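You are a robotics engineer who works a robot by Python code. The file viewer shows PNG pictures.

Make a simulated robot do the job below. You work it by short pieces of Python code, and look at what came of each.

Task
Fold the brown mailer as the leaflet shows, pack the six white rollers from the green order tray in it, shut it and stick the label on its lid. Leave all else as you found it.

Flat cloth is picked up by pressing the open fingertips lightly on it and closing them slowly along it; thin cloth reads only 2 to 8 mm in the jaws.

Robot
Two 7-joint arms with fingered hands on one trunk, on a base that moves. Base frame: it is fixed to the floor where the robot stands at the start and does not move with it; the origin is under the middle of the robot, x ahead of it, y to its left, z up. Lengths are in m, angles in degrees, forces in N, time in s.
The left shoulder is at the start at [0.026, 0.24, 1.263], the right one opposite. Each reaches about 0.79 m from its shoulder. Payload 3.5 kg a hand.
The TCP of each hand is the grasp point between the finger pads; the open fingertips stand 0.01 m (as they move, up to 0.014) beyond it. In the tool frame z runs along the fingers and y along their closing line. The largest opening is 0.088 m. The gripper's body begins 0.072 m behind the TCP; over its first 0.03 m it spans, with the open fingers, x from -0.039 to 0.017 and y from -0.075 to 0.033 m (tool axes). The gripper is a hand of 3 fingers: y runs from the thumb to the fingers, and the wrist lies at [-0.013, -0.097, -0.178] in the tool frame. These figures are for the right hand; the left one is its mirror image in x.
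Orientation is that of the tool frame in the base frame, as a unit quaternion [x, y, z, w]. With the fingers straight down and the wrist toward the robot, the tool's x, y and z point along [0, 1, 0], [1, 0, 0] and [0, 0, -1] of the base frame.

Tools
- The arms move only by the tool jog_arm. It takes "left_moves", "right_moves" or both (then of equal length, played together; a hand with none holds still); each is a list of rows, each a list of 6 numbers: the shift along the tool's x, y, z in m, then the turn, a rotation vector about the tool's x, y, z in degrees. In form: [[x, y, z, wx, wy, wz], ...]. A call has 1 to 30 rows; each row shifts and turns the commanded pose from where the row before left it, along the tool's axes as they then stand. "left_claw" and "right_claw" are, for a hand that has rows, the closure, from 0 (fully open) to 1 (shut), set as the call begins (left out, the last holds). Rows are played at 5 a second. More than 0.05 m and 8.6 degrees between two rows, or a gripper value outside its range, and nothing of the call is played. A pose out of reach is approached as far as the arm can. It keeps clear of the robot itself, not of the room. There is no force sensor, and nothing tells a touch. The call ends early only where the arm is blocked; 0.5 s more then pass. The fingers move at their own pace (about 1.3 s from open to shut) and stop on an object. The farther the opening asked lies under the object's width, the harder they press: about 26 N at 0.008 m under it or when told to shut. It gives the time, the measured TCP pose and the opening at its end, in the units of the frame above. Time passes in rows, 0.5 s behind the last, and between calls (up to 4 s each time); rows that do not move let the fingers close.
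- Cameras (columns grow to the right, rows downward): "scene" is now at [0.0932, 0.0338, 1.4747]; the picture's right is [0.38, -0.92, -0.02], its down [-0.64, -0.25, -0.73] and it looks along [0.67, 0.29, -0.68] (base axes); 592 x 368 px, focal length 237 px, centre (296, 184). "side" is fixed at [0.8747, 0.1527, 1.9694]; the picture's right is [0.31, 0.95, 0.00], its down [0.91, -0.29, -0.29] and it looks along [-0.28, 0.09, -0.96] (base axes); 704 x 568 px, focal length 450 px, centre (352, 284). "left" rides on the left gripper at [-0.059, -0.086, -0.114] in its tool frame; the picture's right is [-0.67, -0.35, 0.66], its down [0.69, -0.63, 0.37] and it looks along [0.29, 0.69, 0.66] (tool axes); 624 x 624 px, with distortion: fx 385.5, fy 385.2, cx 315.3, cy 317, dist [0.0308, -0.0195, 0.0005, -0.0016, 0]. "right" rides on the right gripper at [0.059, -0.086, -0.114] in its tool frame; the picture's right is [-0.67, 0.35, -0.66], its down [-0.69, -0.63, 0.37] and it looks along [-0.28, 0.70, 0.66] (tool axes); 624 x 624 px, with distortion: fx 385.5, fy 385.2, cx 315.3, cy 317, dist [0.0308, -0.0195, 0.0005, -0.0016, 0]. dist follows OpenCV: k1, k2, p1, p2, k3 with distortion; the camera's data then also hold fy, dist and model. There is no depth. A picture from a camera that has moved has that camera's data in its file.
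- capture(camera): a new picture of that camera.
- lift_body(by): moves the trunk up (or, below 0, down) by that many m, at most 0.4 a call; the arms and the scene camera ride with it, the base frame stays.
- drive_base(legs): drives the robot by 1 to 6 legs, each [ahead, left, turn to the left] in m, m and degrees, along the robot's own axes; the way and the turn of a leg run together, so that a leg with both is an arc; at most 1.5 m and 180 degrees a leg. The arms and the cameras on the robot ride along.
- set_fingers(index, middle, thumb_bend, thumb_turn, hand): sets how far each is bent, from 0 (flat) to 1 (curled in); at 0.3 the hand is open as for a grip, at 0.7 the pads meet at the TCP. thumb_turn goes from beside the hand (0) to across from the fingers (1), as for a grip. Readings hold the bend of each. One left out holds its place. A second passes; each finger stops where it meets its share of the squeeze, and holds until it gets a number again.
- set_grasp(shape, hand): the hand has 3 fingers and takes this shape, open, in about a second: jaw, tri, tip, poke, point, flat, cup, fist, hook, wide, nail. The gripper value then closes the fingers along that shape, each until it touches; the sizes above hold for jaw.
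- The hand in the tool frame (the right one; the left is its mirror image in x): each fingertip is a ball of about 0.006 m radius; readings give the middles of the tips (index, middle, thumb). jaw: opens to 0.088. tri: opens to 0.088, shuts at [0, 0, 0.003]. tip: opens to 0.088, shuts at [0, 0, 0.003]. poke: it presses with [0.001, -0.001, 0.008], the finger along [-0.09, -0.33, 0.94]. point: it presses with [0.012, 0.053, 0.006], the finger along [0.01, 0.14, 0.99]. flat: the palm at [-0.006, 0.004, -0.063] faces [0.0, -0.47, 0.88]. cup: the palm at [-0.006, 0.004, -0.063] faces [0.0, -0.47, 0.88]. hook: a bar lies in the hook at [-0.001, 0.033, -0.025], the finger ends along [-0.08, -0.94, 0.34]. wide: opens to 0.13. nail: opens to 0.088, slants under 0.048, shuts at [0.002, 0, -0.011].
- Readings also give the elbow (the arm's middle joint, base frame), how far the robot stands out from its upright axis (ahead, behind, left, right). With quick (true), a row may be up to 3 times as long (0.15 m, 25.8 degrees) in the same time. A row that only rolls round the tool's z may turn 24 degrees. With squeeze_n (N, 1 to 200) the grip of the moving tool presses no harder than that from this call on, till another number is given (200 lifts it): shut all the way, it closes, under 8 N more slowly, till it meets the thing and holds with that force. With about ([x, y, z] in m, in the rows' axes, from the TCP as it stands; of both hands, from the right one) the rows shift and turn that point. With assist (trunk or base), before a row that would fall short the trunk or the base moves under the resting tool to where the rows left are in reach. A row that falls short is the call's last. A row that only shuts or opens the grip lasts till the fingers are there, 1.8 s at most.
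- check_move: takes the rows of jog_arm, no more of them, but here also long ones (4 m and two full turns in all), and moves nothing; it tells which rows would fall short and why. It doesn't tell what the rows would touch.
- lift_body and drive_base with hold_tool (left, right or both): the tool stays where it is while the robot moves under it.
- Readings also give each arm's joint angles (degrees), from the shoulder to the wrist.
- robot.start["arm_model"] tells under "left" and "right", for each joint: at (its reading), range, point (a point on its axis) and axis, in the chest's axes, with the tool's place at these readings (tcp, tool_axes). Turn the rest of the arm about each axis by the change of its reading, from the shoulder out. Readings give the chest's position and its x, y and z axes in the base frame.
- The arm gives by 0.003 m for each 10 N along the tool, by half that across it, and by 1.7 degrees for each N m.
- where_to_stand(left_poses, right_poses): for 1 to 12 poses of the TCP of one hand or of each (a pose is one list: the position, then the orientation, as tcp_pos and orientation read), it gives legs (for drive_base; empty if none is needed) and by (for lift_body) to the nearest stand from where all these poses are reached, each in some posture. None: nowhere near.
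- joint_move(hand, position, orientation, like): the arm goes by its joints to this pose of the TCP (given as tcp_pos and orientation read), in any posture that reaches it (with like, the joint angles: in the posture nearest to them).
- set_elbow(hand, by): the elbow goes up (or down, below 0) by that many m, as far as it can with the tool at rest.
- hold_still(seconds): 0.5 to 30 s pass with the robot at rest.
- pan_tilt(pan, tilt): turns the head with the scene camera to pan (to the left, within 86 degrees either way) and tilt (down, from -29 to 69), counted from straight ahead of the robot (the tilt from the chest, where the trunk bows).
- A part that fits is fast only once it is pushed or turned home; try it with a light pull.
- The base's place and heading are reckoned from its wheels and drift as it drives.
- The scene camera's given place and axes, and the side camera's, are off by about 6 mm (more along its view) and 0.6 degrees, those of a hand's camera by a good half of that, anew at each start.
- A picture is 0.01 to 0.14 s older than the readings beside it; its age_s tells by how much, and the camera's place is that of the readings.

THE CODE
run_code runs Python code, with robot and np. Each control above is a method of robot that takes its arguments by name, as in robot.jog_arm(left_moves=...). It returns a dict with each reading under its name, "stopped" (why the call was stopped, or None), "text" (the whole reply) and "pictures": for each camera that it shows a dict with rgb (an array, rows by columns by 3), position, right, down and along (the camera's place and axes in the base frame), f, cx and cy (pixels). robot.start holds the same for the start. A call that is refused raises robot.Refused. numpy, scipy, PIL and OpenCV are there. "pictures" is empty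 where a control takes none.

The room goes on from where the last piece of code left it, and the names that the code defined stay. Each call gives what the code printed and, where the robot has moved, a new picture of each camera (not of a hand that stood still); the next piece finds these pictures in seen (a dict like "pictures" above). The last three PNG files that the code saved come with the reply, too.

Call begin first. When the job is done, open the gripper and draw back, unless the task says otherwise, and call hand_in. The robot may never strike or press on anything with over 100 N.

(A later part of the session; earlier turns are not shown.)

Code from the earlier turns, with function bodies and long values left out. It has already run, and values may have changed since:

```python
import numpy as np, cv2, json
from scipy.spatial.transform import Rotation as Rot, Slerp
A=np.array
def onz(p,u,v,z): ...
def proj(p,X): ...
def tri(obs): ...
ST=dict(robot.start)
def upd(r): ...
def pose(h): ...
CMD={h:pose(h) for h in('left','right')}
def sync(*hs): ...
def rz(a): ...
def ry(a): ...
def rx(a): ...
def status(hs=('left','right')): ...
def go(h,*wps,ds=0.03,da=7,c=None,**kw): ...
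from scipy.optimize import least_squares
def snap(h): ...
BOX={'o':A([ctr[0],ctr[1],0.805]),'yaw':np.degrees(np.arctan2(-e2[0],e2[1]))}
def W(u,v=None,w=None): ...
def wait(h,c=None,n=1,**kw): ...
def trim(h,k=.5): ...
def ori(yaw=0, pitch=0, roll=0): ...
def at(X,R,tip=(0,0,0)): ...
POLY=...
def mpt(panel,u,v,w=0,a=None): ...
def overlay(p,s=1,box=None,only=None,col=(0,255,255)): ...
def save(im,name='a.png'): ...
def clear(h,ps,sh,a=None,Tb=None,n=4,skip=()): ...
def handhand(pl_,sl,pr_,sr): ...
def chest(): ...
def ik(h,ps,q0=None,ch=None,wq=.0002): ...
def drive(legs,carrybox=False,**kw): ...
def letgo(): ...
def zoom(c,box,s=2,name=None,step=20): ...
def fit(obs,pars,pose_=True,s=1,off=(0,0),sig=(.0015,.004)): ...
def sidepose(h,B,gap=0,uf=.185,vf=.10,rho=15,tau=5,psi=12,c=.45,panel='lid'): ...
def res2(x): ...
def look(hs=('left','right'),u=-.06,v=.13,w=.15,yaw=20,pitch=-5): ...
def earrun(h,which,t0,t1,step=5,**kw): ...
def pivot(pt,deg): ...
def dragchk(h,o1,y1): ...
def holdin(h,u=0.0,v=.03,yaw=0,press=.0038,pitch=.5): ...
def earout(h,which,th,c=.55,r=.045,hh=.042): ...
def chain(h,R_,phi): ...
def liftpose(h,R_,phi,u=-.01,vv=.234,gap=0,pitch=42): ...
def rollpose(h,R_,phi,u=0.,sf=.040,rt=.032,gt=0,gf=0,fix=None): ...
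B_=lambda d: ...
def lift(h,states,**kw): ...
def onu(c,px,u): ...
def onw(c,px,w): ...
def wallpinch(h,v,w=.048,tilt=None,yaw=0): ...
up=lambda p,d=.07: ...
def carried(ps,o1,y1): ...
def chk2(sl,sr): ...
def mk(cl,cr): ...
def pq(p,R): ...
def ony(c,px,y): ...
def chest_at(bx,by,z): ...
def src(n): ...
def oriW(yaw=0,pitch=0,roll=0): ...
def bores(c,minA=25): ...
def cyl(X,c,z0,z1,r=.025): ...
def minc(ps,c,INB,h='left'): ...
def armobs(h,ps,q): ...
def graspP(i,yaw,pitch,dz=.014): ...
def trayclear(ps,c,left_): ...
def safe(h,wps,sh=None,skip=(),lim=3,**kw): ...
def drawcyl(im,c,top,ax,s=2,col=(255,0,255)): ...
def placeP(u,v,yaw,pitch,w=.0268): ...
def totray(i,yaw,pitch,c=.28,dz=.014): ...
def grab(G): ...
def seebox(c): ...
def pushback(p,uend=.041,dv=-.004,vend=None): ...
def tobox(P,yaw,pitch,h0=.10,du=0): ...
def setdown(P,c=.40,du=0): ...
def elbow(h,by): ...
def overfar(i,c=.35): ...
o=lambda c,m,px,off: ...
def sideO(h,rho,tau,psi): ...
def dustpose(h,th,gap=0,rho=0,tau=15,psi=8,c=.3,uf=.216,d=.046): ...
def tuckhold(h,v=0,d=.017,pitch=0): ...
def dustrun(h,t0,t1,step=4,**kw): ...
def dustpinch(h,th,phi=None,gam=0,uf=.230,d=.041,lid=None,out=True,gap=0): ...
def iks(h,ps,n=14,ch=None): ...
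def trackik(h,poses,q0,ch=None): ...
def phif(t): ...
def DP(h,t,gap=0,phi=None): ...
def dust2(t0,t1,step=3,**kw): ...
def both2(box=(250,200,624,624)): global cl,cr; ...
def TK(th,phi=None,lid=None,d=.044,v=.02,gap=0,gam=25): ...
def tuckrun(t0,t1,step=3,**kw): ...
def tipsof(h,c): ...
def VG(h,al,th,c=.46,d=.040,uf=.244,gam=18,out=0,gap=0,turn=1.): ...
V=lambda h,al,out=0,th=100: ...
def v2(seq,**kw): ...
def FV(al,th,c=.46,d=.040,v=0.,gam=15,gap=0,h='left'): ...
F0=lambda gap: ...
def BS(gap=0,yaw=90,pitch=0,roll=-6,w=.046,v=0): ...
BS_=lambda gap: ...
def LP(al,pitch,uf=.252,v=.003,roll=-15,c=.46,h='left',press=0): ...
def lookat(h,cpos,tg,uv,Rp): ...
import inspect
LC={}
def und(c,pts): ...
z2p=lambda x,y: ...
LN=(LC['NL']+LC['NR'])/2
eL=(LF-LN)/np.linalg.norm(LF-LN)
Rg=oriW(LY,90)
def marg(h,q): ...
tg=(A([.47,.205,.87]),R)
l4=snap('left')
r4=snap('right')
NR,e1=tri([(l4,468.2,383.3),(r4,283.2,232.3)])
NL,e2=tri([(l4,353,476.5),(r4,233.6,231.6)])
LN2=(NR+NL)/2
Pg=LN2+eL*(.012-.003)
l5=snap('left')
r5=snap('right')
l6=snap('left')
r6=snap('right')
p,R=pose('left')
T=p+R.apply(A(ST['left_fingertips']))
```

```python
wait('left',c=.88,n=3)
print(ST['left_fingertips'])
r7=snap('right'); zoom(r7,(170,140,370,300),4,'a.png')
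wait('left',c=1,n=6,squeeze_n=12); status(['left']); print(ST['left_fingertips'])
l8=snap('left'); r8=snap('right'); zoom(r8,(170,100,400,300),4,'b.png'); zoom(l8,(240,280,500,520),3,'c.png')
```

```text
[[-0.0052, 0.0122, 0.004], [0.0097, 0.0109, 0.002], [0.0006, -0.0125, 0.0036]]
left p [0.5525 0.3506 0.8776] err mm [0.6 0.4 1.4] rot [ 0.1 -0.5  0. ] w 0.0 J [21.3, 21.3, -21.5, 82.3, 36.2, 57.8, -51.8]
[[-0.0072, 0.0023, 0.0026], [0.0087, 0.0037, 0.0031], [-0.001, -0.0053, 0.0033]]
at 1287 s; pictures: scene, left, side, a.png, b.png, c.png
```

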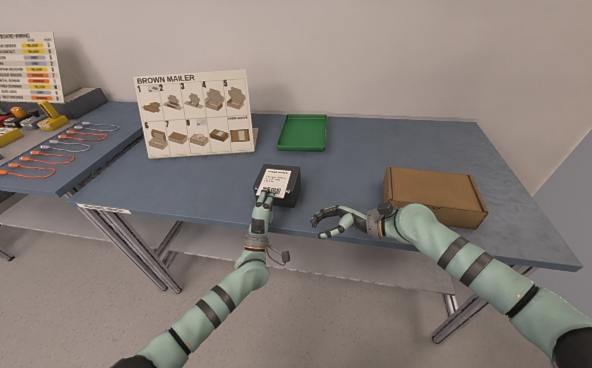

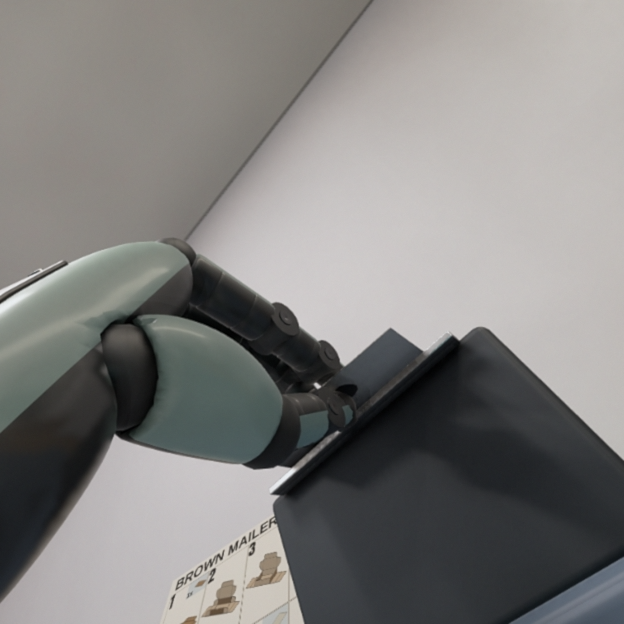

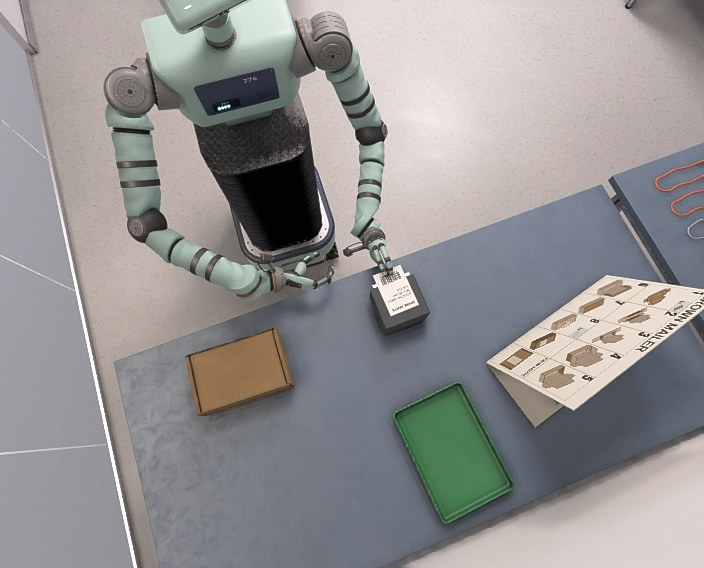

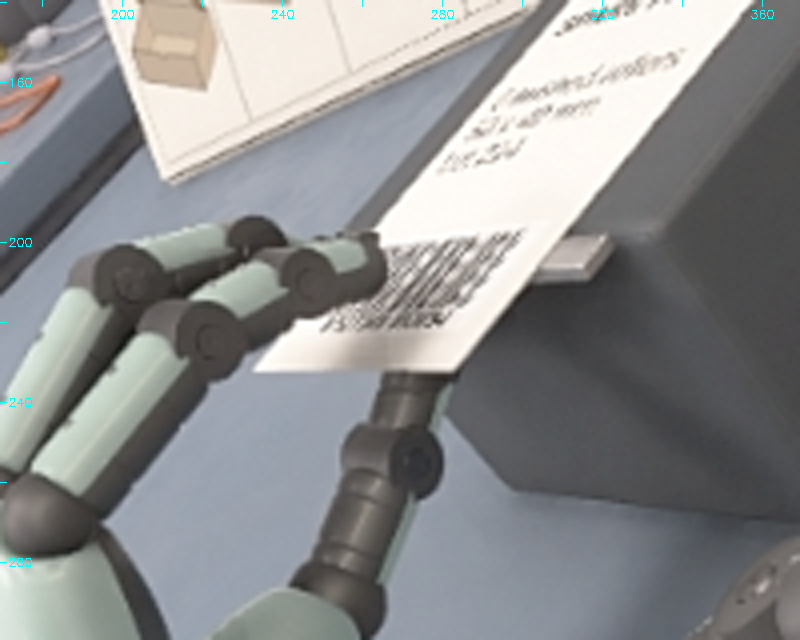

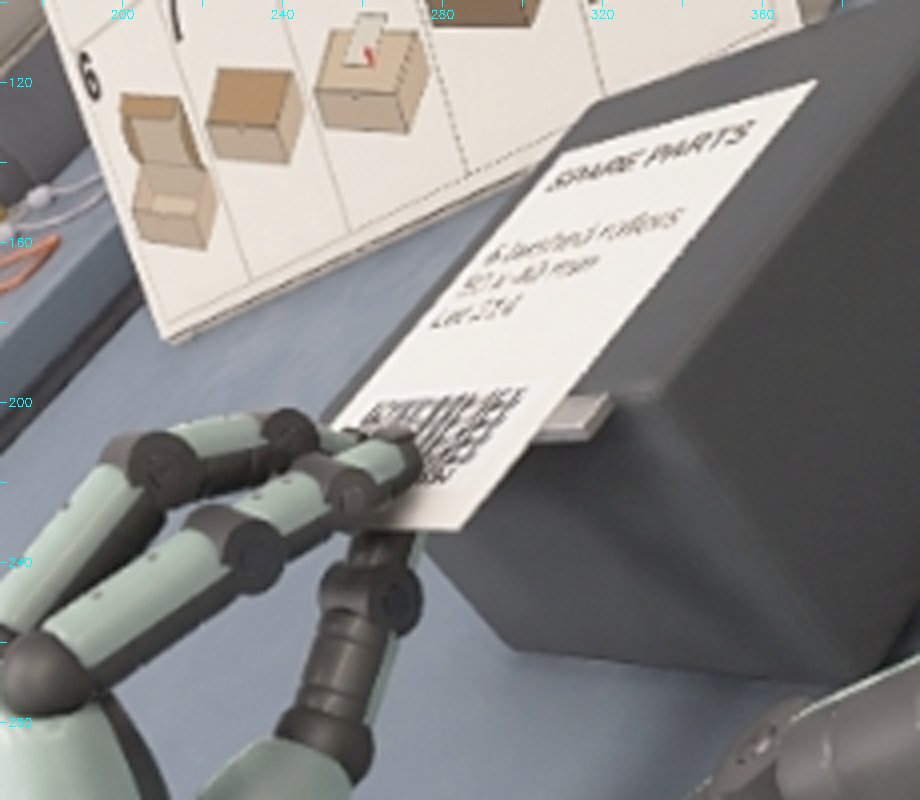

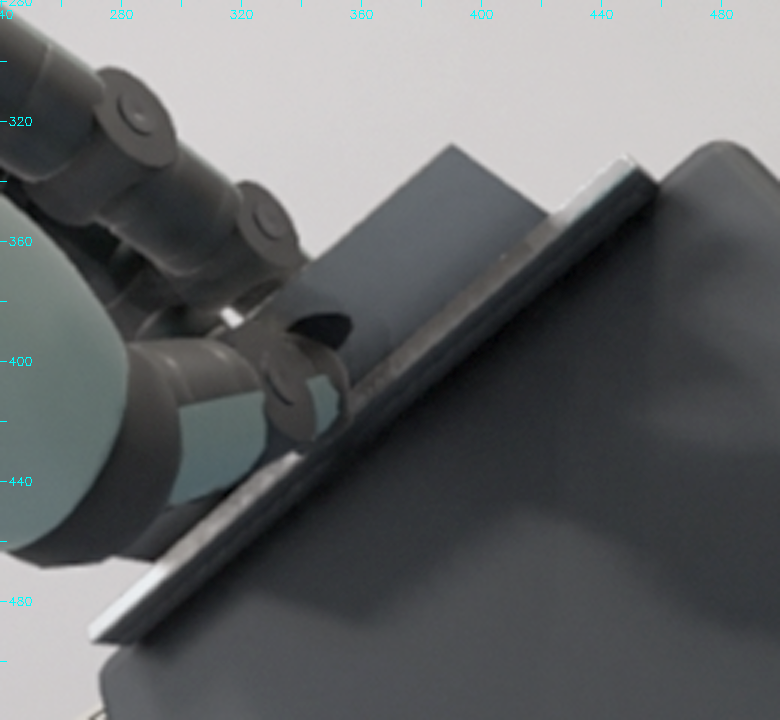

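```python
p,R=CMD['left']
go('left',(p+A([0,0,.010])-eL*.004,R),ds=.002); print(ST['left_fingertips'])
l9=snap('left'); r9=snap('right'); zoom(r9,(170,80,420,300),4,'b.png'); zoom(l9,(240,280,540,540),3,'c.png')
```

```text
left p [0.548  0.3492 0.8866] err mm [ 0.1 -0.8  0.4] rot [ 0.1 -0.3  0.1] w 0.0 J [20.5, 22.3, -21.7, 85.8, 39.1, 56.2, -54.0]
[[-0.0072, 0.0023, 0.0026], [0.0087, 0.0037, 0.0031], [-0.001, -0.0053, 0.0033]]
at 1288 s; pictures: scene, left, side, b.png, c.png
```

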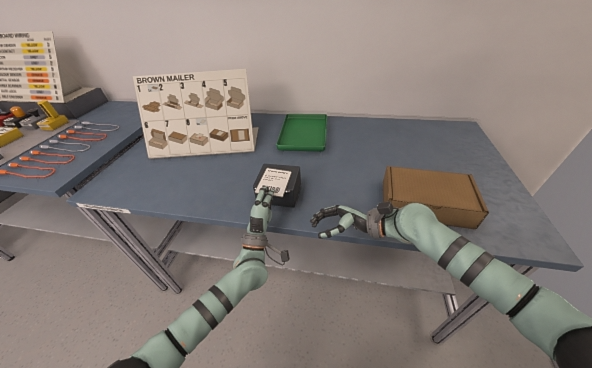

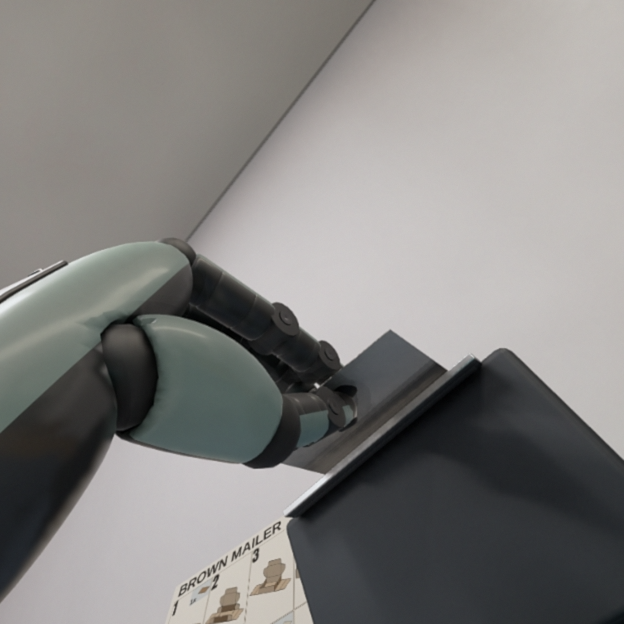

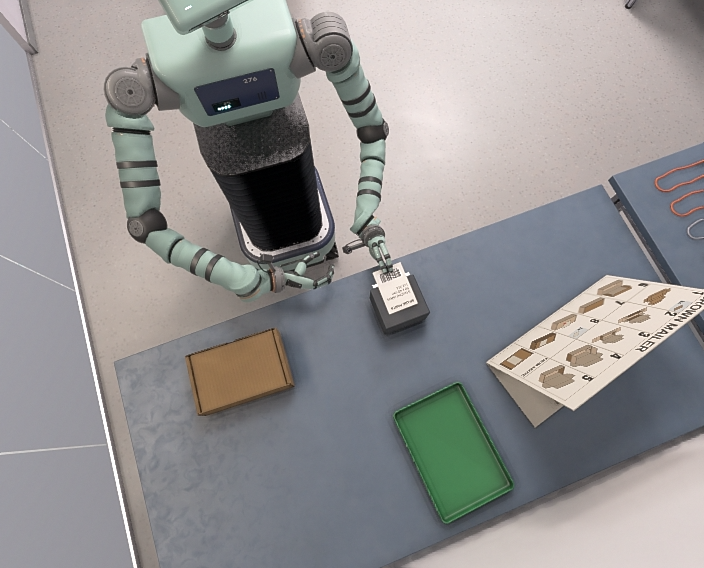

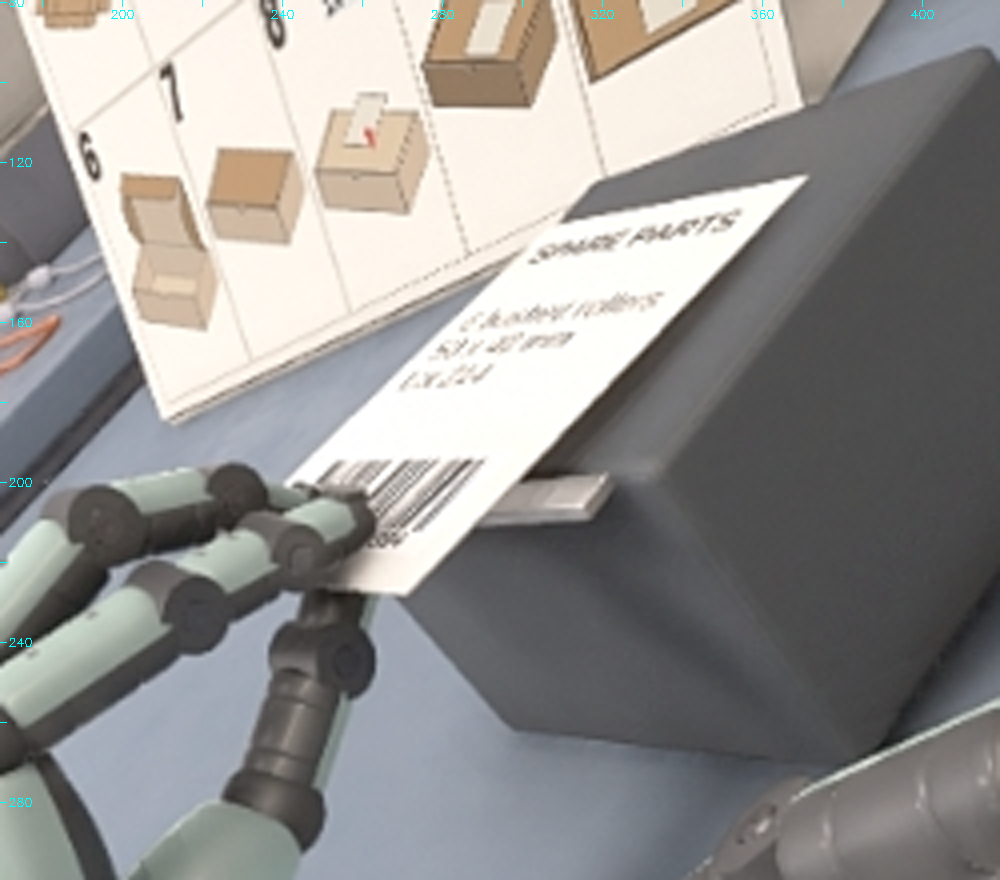

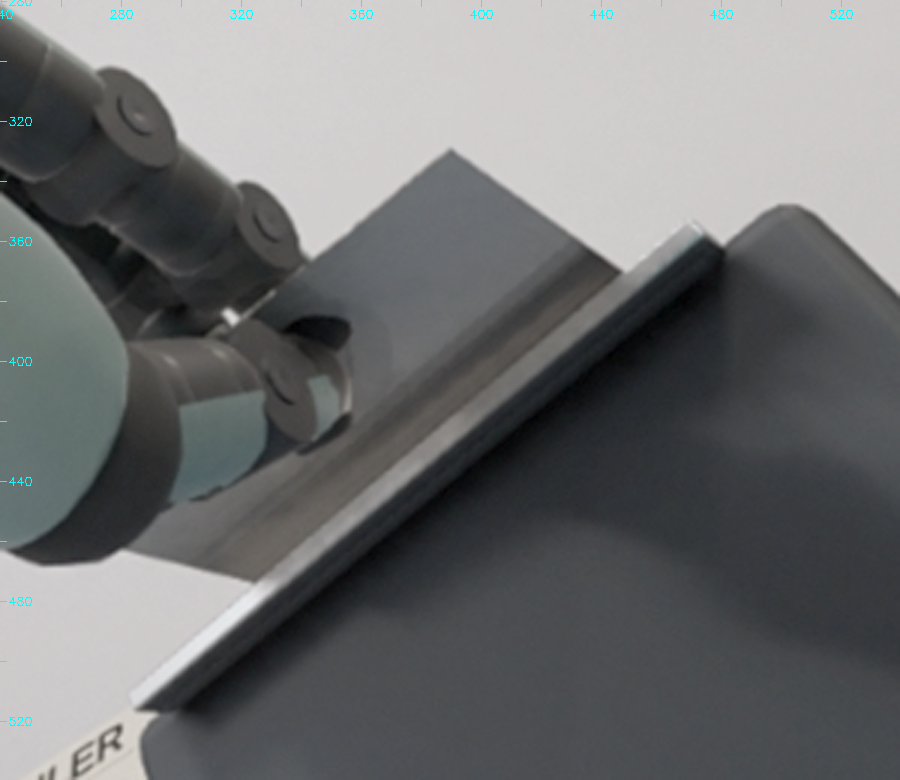

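```python
p,R=CMD['left']
go('left',(p+A([0,0,.05])-eL*.02,R),ds=.006); print(ST['left_fingertips'])
wait('left',n=3)
l10=snap('left'); r10=snap('right'); zoom(r10,(100,40,400,280),3,'b.png'); zoom(l10,(240,280,540,580),3,'c.png')
```

```text
left p [0.5287 0.347  0.9381] err mm [ 0.8 -1.8  1.9] rot [ 0.1 -0.3  0.1] w 0.0 J [16.5, 21.4, -17.0, 99.6, 46.8, 45.0, -59.7]
[[-0.0072, 0.0023, 0.0026], [0.0087, 0.0037, 0.0031], [-0.001, -0.0053, 0.0033]]
at 1291 s; pictures: scene, left, side, b.png, c.png
```

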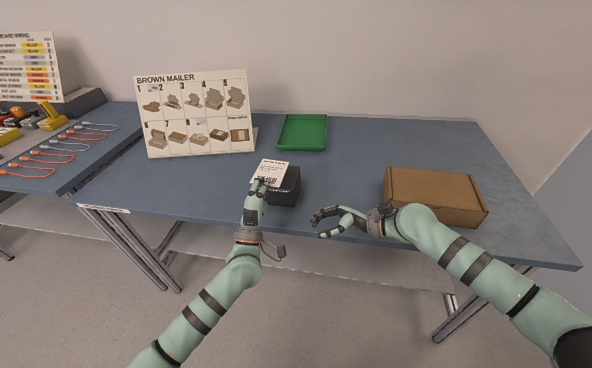

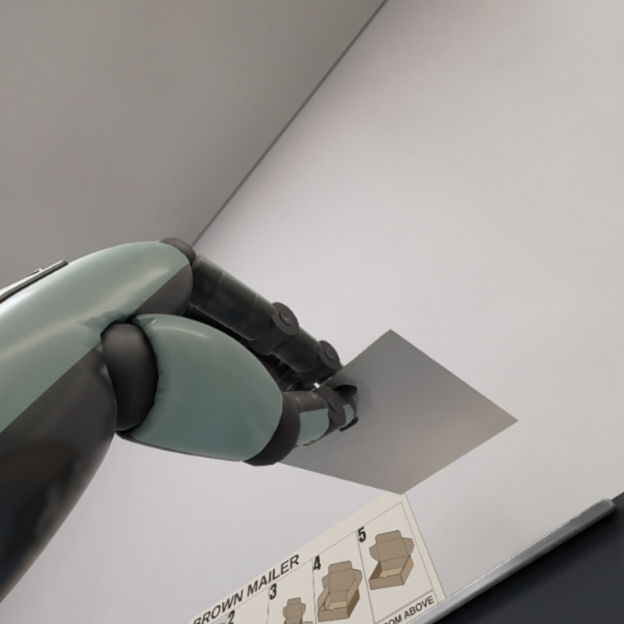

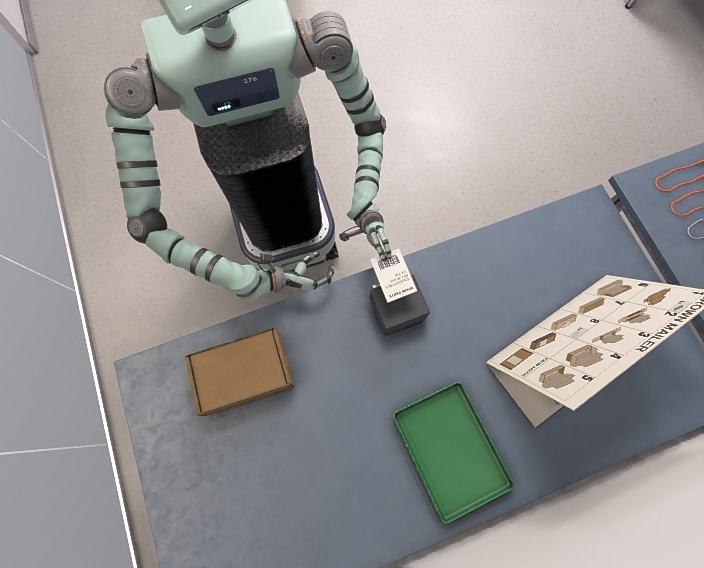

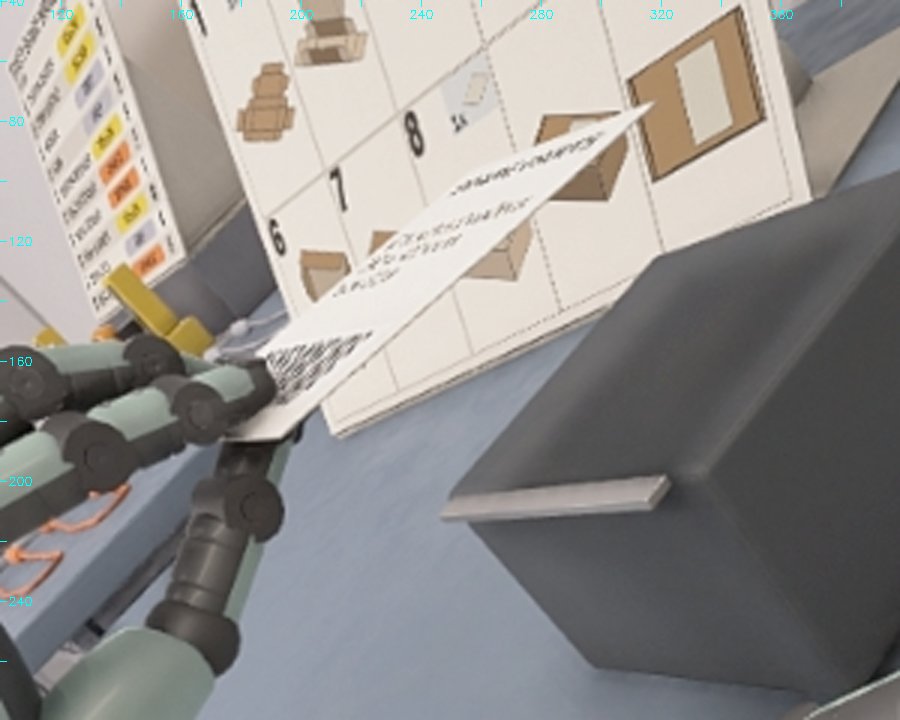

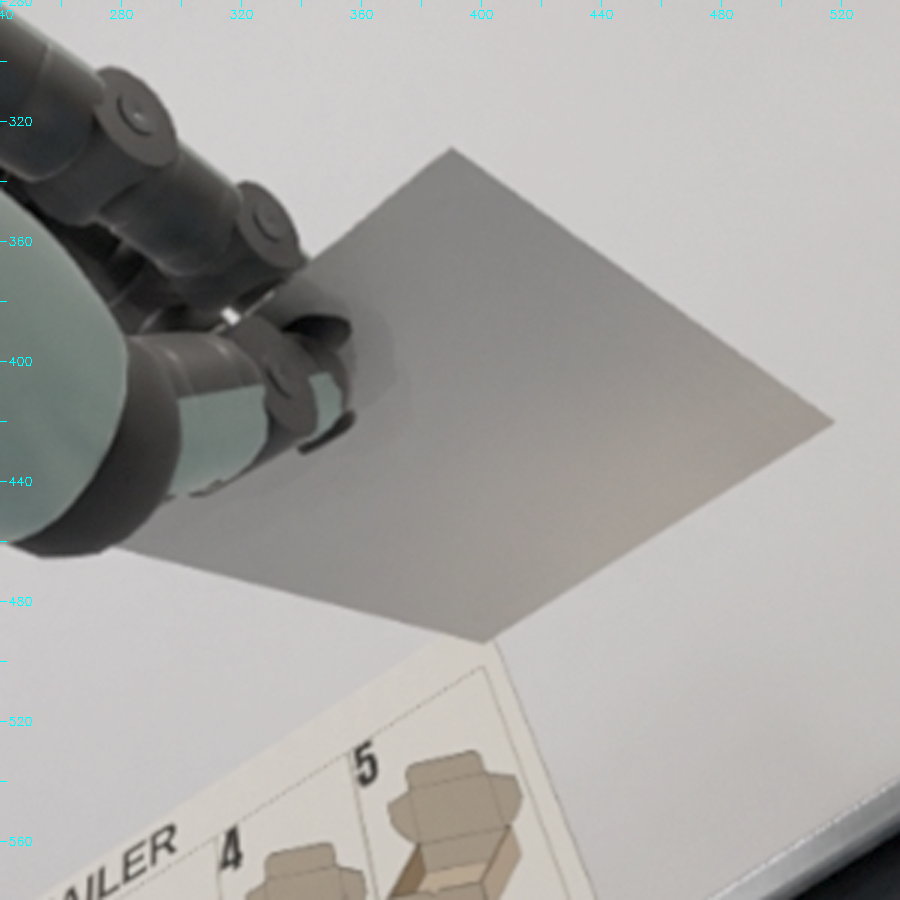

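```python
LM={'NR':A([0,-.038,0]),'NL':A([0,.038,0]),'FR':A([.114,-.038,0]),'FL':A([.114,.038,0])}
R0=Rot.from_matrix(A([[0,1,0],[0,0,1],[1,0,0]]))   # label x->tool z, label y->tool x, label z->tool y
def labw(x,tcp): 
    Rl=tcp[1]*Rot.from_rotvec(np.radians(x[3:]))*R0; return tcp[0]+tcp[1].apply(x[:3]),Rl
def labpts(x,tcp): 
    p,Rl=labw(x,tcp); return {k:p+Rl.apply(v) for k,v in LM.items()}
def fitlab(obs,tcp,x0=None):
    x0=A([0,0,-.009,0,0,0.]) if x0 is None else x0
    f=lambda x:np.concatenate([proj(c,labpts(x,tcp)[k])[0]-A(px) for c,k,px in obs]+[(x[:3]-x0[:3])*100])
    s=least_squares(f,x0,x_scale=[.001]*3+[1]*3); print('lab',(s.x[:3]*1000).round(1),s.x[3:].round(1),'res',s.fun[:-3].round(1)); return s.x
tc=l10['tcp']
XL=fitlab([(l10,'NR',(389.5,328.5)),(l10,'FR',(517,419.7)),(l10,'FL',(400.3,493.5)),(r10,'NR',(192.3,186)),(r10,'FR',(317.3,73))],tc)
XL1=fitlab([(l10,'NR',(389.5,328.5)),(l10,'FR',(517,419.7)),(l10,'FL',(400.3,493.5))],tc)
print({k:v.round(4).tolist() for k,v in labpts(XL,tc).items()})
```

```text
lab [ 1.2 -1.3 -8.9] [4.6 0.3 3.8] res [-2.2 -1.1 -1.1 -0.7 -0.8  0.3  3.6  0.2  3.1  0.2]
lab [ 1.  -1.3 -8. ] [4.6 0.4 4.2] res [-0. -0.  0.  0. -0. -0.]
{'NR': [0.5221, 0.3099, 0.9342], 'NL': [0.5177, 0.3856, 0.9393], 'FR': [0.6356, 0.3171, 0.9256], 'FL': [0.6311, 0.3928, 0.9307]}
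at 1291 s; pictures: none, as the robot has not moved
```

```python
XL=A([.001,-.0013,-.0083,4.6,.35,4.1])
def labpose(x,far,tilt,yaw=0,roll=0):
    # left TCP pose with the label's far-edge centre at box point 'far', nose down by tilt
    Rl=rz(BOX['yaw']+yaw)*ry(tilt)*rx(roll); R=Rl*R0.inv()*Rot.from_rotvec(np.radians(x[3:])).inv()
    near=W(far)-Rl.apply([.114,0,0]); return near-R.apply(x[:3]),R
for tl in (13,14,15,16):
    PL=labpose(XL,[.057,-.02,.0688],tl); print(tl,PL[0].round(4),clear('left',PL,1))
PL=labpose(XL,[.057,-.02,.0688],15)
c0,C0=chest(); b0=A(ST['robot x, y, heading'])
PR=at([.049,-.02,.072],ori(60,20),(0,0,.008))
for bx_,by_ in((.03,-.05),(.07,-.05),(.07,-.1),(.03,-.1),(.1,-.1)):
    d=A([bx_-b0[0],by_-b0[1],0]); ch=(c0+d,C0)
    ql,e1,el=ik('left',PL,None,ch); qr,e2,er=ik('right',PR,None,ch)
    print(bx_,by_,ql.round(0),round(e1,4),el.round(2),'|',qr.round(0),round(e2,4),er.round(2))
```

```text
13 [ 0.6267 -0.0965  0.8971] thumb-F:3 thumb-lid:5 thumb-tuck:6 thenar-F:9
14 [ 0.6272 -0.0965  0.8989] thumb-F:5 thumb-lid:7 thumb-tuck:8 thenar-F:10
15 [ 0.6277 -0.0965  0.9007] thumb-F:7 thumb-lid:9 thumb-tuck:10 thenar-F:11
16 [ 0.6282 -0.0965  0.9024] thumb-F:9 thumb-lid:11 thumb-tuck:12 thenar-F:12
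0.03 -0.05 [ 32. -11. -30.  72.  45.  57. -82.] 0.0 [0.22 0.1  0.84] | [ 74.  30. -47.  52. 113. -53. -33.] 0.0 [ 0.39 -0.35  1.02]
0.07 -0.05 [ 26.  -9. -36.  80.  47.  58. -87.] 0.0 [0.23 0.11 0.83] | [ 69.  37. -49.  70. 105. -49. -21.] 0.0 [ 0.42 -0.39  1.01]
0.07 -0.1 [ 21.  -4. -33.  89.  50.  52. -85.] 0.0 [0.22 0.09 0.82] | [ 73.  32. -52.  67. 100. -46. -16.] 0.0 [ 0.43 -0.41  1.01]
0.03 -0.1 [ 28.  -4. -30.  81.  51.  52. -81.] 0.0 [0.21 0.09 0.83] | [ 78.  25. -51.  49. 111. -49. -31.] 0.0 [ 0.4  -0.37  1.03]
0.1 -0.1 [ 16.  -4. -36.  94.  49.  52. -87.] 0.0 [0.22 0.1  0.81] | [ 70.  36. -54.  78.  93. -44.  -7.] 0.0 [ 0.45 -0.44  1.01]
at 1291 s; pictures: none, as the robot has not moved
```

```python
shift=A([.08-b0[0],-.19-b0[1],0]); ch=(c0+shift,C0)
ql,e1,el=ik('left',PL,None,ch); qr,e2,er=ik('right',PR,None,ch); print(ql.round(0),round(e1,4),el.round(2),'|',qr.round(0),round(e2,4),er.round(2))
def camof(h,ps):
    c={k:v for k,v in (r10 if h=='right' else l10).items() if k!='rgb'}; Rr=ps[1]*c['tcp'][1].inv()
    c['position']=ps[0]+Rr.apply(c['position']-c['tcp'][0])
    for k in('right','down','along'): c[k]=Rr.apply(c[k])
    return c
corn=W(A([[.072,.113,.068],[.072,-.113,.068],[-.074,-.113,.068],[-.074,.113,.068],[.057,-.058,.069],[.057,.018,.069],[-.055,-.058,.098]]))
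for ps in [(A([.70,-.20,.93]),ori(60,20)),(A([.66,-.22,.92]),ori(60,20)),(A([.66,-.22,.92]),ori(80,10)),(A([.70,-.24,.92]),ori(90,10)),(A([.64,-.24,.91]),ori(70,0))]:
    c=camof('right',ps); q,e,el=ik('right',ps,qr,ch); print(c['position'].round(3),proj(c,corn).round(0).tolist(),round(e,4),handhand(PL,1,ps,.6))
```

```text
[ 14.   6. -28. 101.  56.  44. -80.] 0.0 [0.19 0.06 0.81] | [ 80.  22. -60.  61.  93. -39.  -7.] 0.0 [ 0.45 -0.44  1.03]
[ 0.586 -0.276  1.007] [[230.0, 211.0], [277.0, 443.0], [-72.0, 377.0], [54.0, 88.0], [244.0, 355.0], [230.0, 273.0], [73.0, 231.0]] 0.0 indextip/indextip:100
[ 0.546 -0.296  0.997] [[265.0, 216.0], [325.0, 416.0], [93.0, 348.0], [124.0, 109.0], [292.0, 342.0], [273.0, 271.0], [179.0, 236.0]] 0.0 indextip/index:94
[ 0.582 -0.315  1.017] [[361.0, 252.0], [355.0, 448.0], [146.0, 310.0], [254.0, 146.0], [344.0, 367.0], [349.0, 300.0], [247.0, 238.0]] 0.0 indextip/index:86
[ 0.64  -0.347  1.017] [[366.0, 253.0], [322.0, 408.0], [126.0, 228.0], [270.0, 142.0], [325.0, 337.0], [343.0, 285.0], [233.0, 187.0]] 0.0 indextip/index:118
[ 0.553 -0.303  1.024] [[390.0, 179.0], [395.0, 386.0], [203.0, 285.0], [273.0, 68.0], [381.0, 310.0], [381.0, 237.0], [286.0, 199.0]] 0.0 index/index:96
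at 1291 s; pictures: none, as the robot has not moved
```

```python
safe('left',[(A([.50,.32,1.0]),PL[1])],ds=.02,da=4)
VR=lookat('right',[.60,-.30,1.06],W([0,0,.068]),(220,190),ori(60,20)); print(VR[1].as_matrix().round(2)); q,e,el=ik('right',VR,qr,ch); print(q.round(0),e,el)
pre=(VR[0]-shift+A([0,0,.04]),VR[1]); print(pre[0],handhand(pose('left'),1,pre,.6))
p,R=pose('right')
safe('right',[(p+A([0,-.05,.09]),R),pre],sh=.6)
print(ST['left_elbow'],ST['right_elbow'],ST['left_fingertips'])
```

```text
left p [0.5011 0.3187 1.0025] err mm [ 1.1 -1.3  2.5] rot [ 0.1 -0.3 -0. ] w 0.0 J [13.0, 8.3, -8.9, 121.7, 104.5, 22.1, -111.9]
right [ 0.691 -0.243  0.948] lowest 0.938 leaf 0.763
[[-0.9   0.43  0.01]
 [ 0.43  0.9   0.03]
 [ 0.01  0.03 -1.  ]]
[ 87.  44. -63.  76. 115. -67.  -1.] 1.2066557021725525e-07 [ 0.4489 -0.5357  1.1041]
[0.5574 0.0733 0.9876] indextip/index:204
clear middle-table:73 at 0/17
right p [0.5572 0.0698 0.9888] err mm [-0.2 -3.5  1.2] rot [ 0.1  0.2 -0.2] w 0.036 J [86.3, 42.8, -53.1, 76.3, 114.3, -78.5, 5.3]
[0.0589, 0.4024, 0.811] [0.3158, -0.2198, 1.1042] [[-0.0072, 0.0023, 0.0026], [0.0087, 0.0037, 0.0031], [-0.0016, -0.0051, 0.0019]]
at 1296 s; pictures: scene, right, left, side
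```

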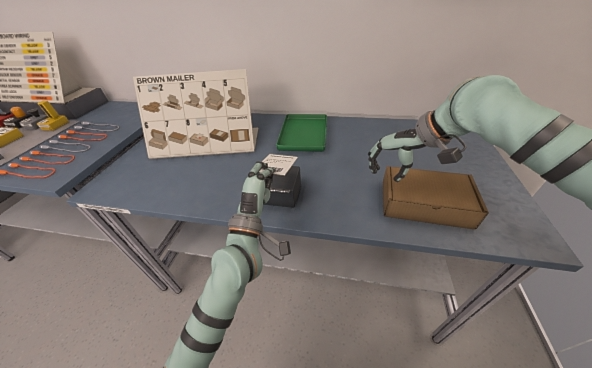

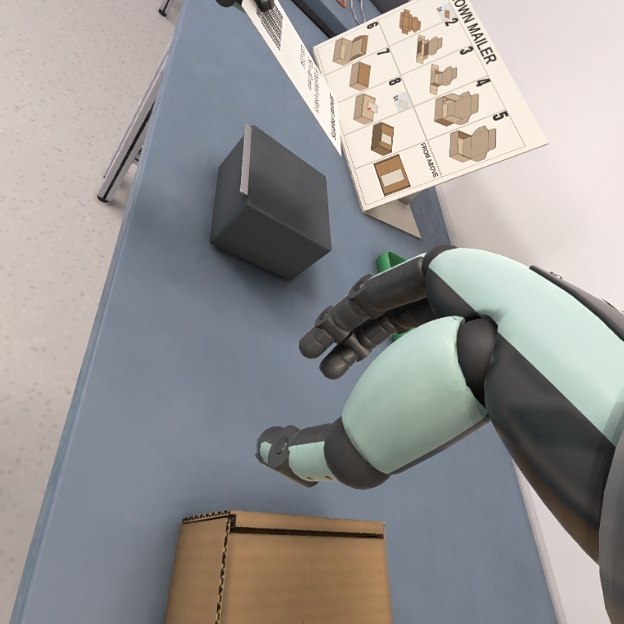

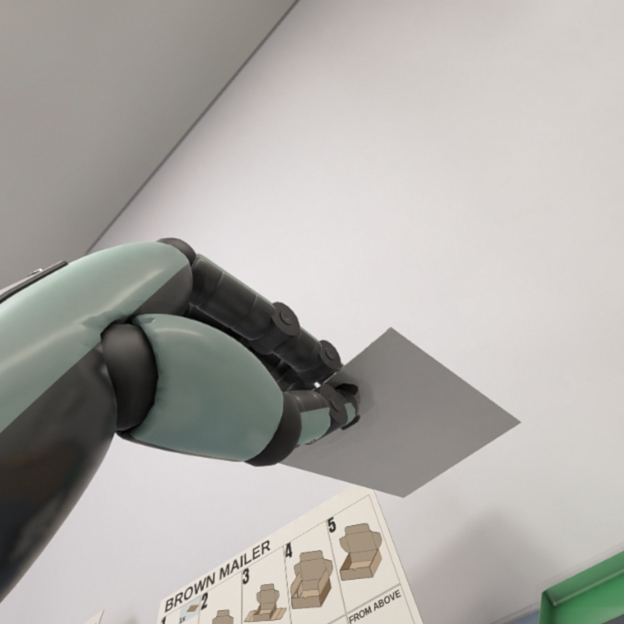

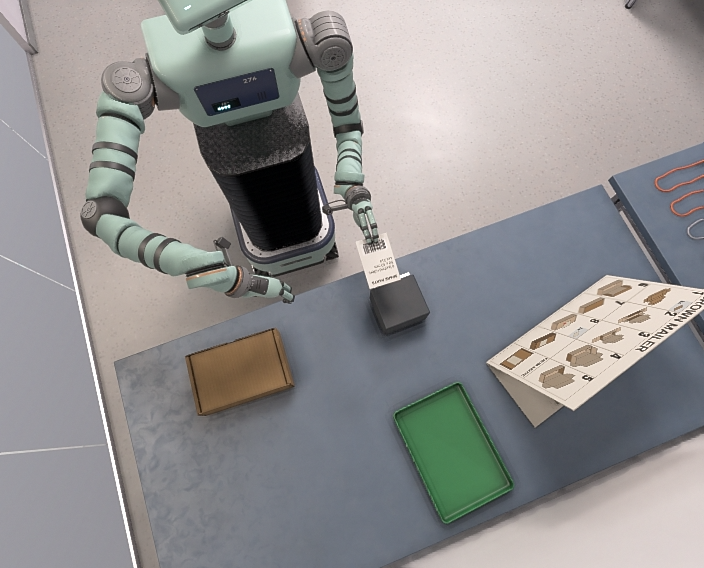

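```python
drive([[0,-.316,0],[.13,0,0]])
upd(robot.pan_tilt(pan=8,tilt=40)); sync()
print(pose('left')[0],pose('right')[0],ST['left_fingertips'])
l11=snap('left'); r11=snap('right')
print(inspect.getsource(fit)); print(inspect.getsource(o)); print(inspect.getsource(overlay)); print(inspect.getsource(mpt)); print({k:POLY[k][0].round(4).tolist() for k in ('lid','F','B','R','R2','L2')})
```

```text
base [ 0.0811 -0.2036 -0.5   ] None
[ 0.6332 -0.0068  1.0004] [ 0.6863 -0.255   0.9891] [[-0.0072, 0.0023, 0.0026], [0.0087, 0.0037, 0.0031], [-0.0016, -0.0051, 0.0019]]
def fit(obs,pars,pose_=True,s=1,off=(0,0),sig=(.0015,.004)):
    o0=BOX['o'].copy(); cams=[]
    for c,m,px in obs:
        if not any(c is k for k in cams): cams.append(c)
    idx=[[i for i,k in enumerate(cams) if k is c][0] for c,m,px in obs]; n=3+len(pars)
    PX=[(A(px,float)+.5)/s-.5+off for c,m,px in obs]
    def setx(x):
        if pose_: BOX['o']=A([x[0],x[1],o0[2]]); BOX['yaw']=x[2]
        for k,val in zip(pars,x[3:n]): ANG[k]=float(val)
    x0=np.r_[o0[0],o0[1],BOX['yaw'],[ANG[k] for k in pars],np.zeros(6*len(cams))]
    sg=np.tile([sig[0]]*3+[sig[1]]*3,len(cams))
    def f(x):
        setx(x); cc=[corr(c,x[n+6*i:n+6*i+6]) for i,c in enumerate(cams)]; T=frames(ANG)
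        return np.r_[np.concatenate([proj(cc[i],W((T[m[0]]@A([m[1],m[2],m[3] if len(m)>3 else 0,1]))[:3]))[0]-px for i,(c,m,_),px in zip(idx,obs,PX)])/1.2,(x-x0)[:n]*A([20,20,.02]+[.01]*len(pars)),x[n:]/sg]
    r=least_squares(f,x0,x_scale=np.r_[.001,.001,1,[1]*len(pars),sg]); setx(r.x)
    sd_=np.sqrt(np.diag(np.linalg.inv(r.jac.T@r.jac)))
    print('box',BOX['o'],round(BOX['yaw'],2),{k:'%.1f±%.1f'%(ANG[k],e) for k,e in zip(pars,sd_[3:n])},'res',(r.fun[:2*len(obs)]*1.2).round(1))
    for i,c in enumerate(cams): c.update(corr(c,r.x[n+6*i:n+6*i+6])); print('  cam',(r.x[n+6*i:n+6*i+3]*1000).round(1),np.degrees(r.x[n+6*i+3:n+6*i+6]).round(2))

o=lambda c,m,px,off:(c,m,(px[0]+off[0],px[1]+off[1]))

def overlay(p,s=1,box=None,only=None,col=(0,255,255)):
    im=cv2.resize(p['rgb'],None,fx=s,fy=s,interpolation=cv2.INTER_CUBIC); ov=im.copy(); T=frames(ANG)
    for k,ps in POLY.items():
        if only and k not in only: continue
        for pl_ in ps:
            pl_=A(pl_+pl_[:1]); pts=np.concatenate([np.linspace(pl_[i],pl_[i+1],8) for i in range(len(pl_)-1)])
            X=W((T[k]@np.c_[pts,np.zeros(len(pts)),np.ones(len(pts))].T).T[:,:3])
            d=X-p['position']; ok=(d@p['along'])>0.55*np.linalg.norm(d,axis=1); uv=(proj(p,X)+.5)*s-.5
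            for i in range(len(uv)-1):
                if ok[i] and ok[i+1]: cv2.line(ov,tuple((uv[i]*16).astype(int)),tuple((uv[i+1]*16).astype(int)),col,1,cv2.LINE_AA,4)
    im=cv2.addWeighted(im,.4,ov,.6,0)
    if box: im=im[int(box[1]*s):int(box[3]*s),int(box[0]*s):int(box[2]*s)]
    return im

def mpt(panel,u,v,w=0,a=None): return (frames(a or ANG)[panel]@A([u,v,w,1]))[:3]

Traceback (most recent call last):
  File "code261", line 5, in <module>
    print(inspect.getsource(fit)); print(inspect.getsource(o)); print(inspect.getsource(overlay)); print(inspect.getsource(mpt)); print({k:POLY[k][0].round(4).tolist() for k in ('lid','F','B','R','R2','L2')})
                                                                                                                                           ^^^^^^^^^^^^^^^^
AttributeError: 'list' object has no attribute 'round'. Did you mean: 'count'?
at 1301 s; pictures: scene, right, left, side
```

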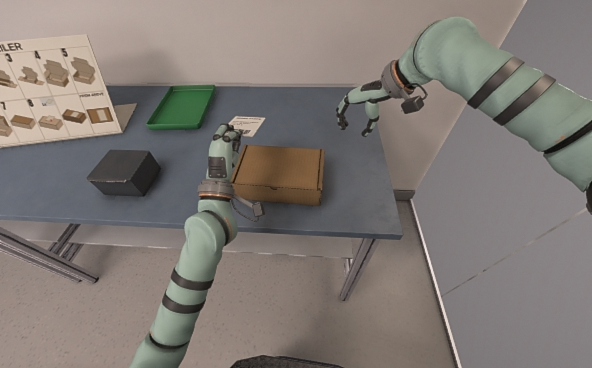

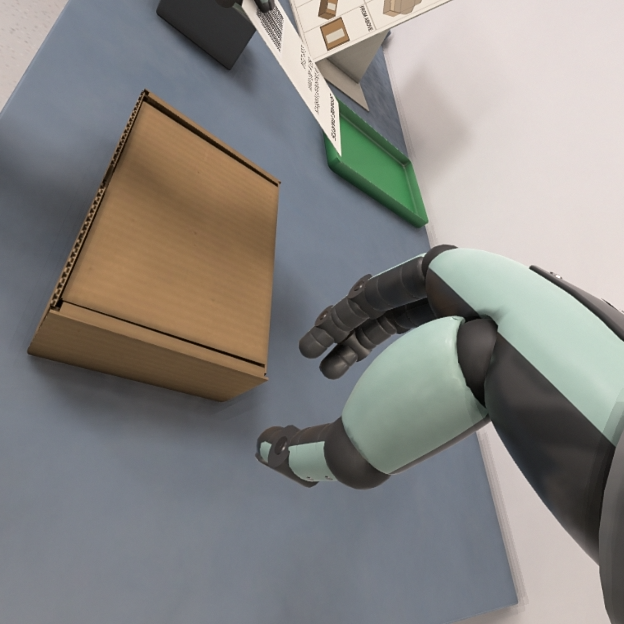

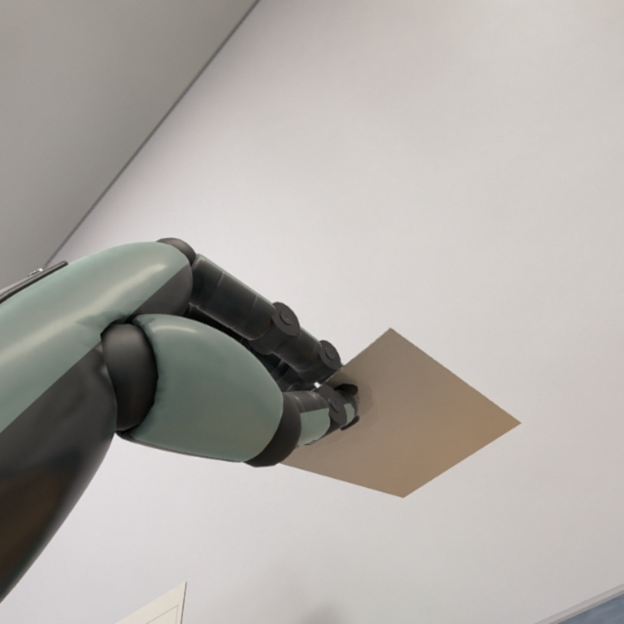

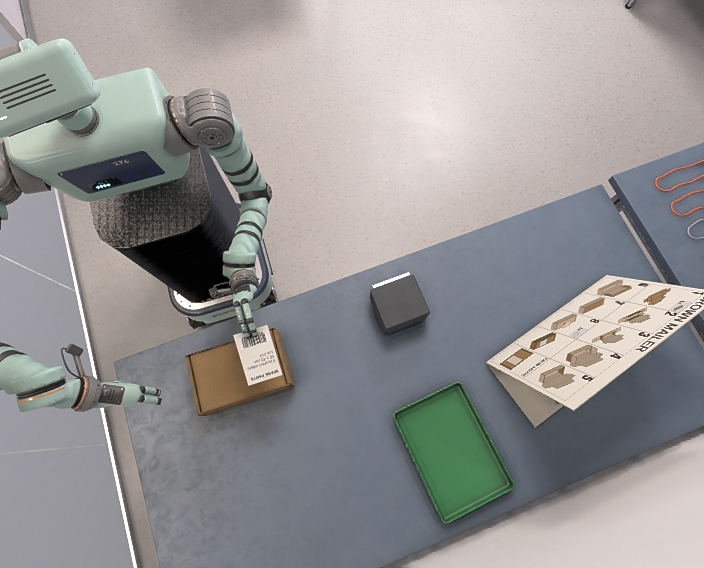

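```python
print({k:np.round(POLY[k][0],4).tolist() for k in ('lid','F','B','R','R2','L2')})
safe('right',[VR],sh=.6); wait('right',n=1)
r12=snap('right')
save(overlay(r12,3,(0,30,330,420),only=('lid','F','R','R2','L2')),'a.png')
zoom(r12,(0,30,330,420),3,'b.png')
```

```text
{'lid': [[0.139, -0.102], [0.277, -0.102], [0.277, 0.102], [0.139, 0.102]], 'F': [[-0.071, -0.11], [-0.138, -0.11], [-0.138, -0.011], [-0.13, -0.008], [-0.127, 0.0], [-0.13, 0.008], [-0.138, 0.011], [-0.138, 0.11], [-0.071, 0.11]], 'B': [[0.071, -0.11], [0.139, -0.11], [0.139, 0.11], [0.071, 0.11]], 'R': [[-0.0725, -0.113], [-0.0725, -0.18], [0.0725, -0.18], [0.0725, -0.113]], 'R2': [[-0.069, -0.18], [-0.069, -0.187], [0.069, -0.187], [0.069, -0.18]], 'L2': [[-0.069, 0.18], [-0.069, 0.187], [0.069, 0.187], [0.069, 0.18]]}
clear indextip-R2:75 at 1/2
right p [ 0.6911 -0.2408  0.9467] err mm [ 0.4  2.2 -0.9] rot [ 0.1  0.2 -0.3] w 0.036 J [83.0, 39.2, -53.9, 74.1, 109.6, -74.4, 2.6]
at 1303 s; pictures: scene, right, side, a.png, b.png
```

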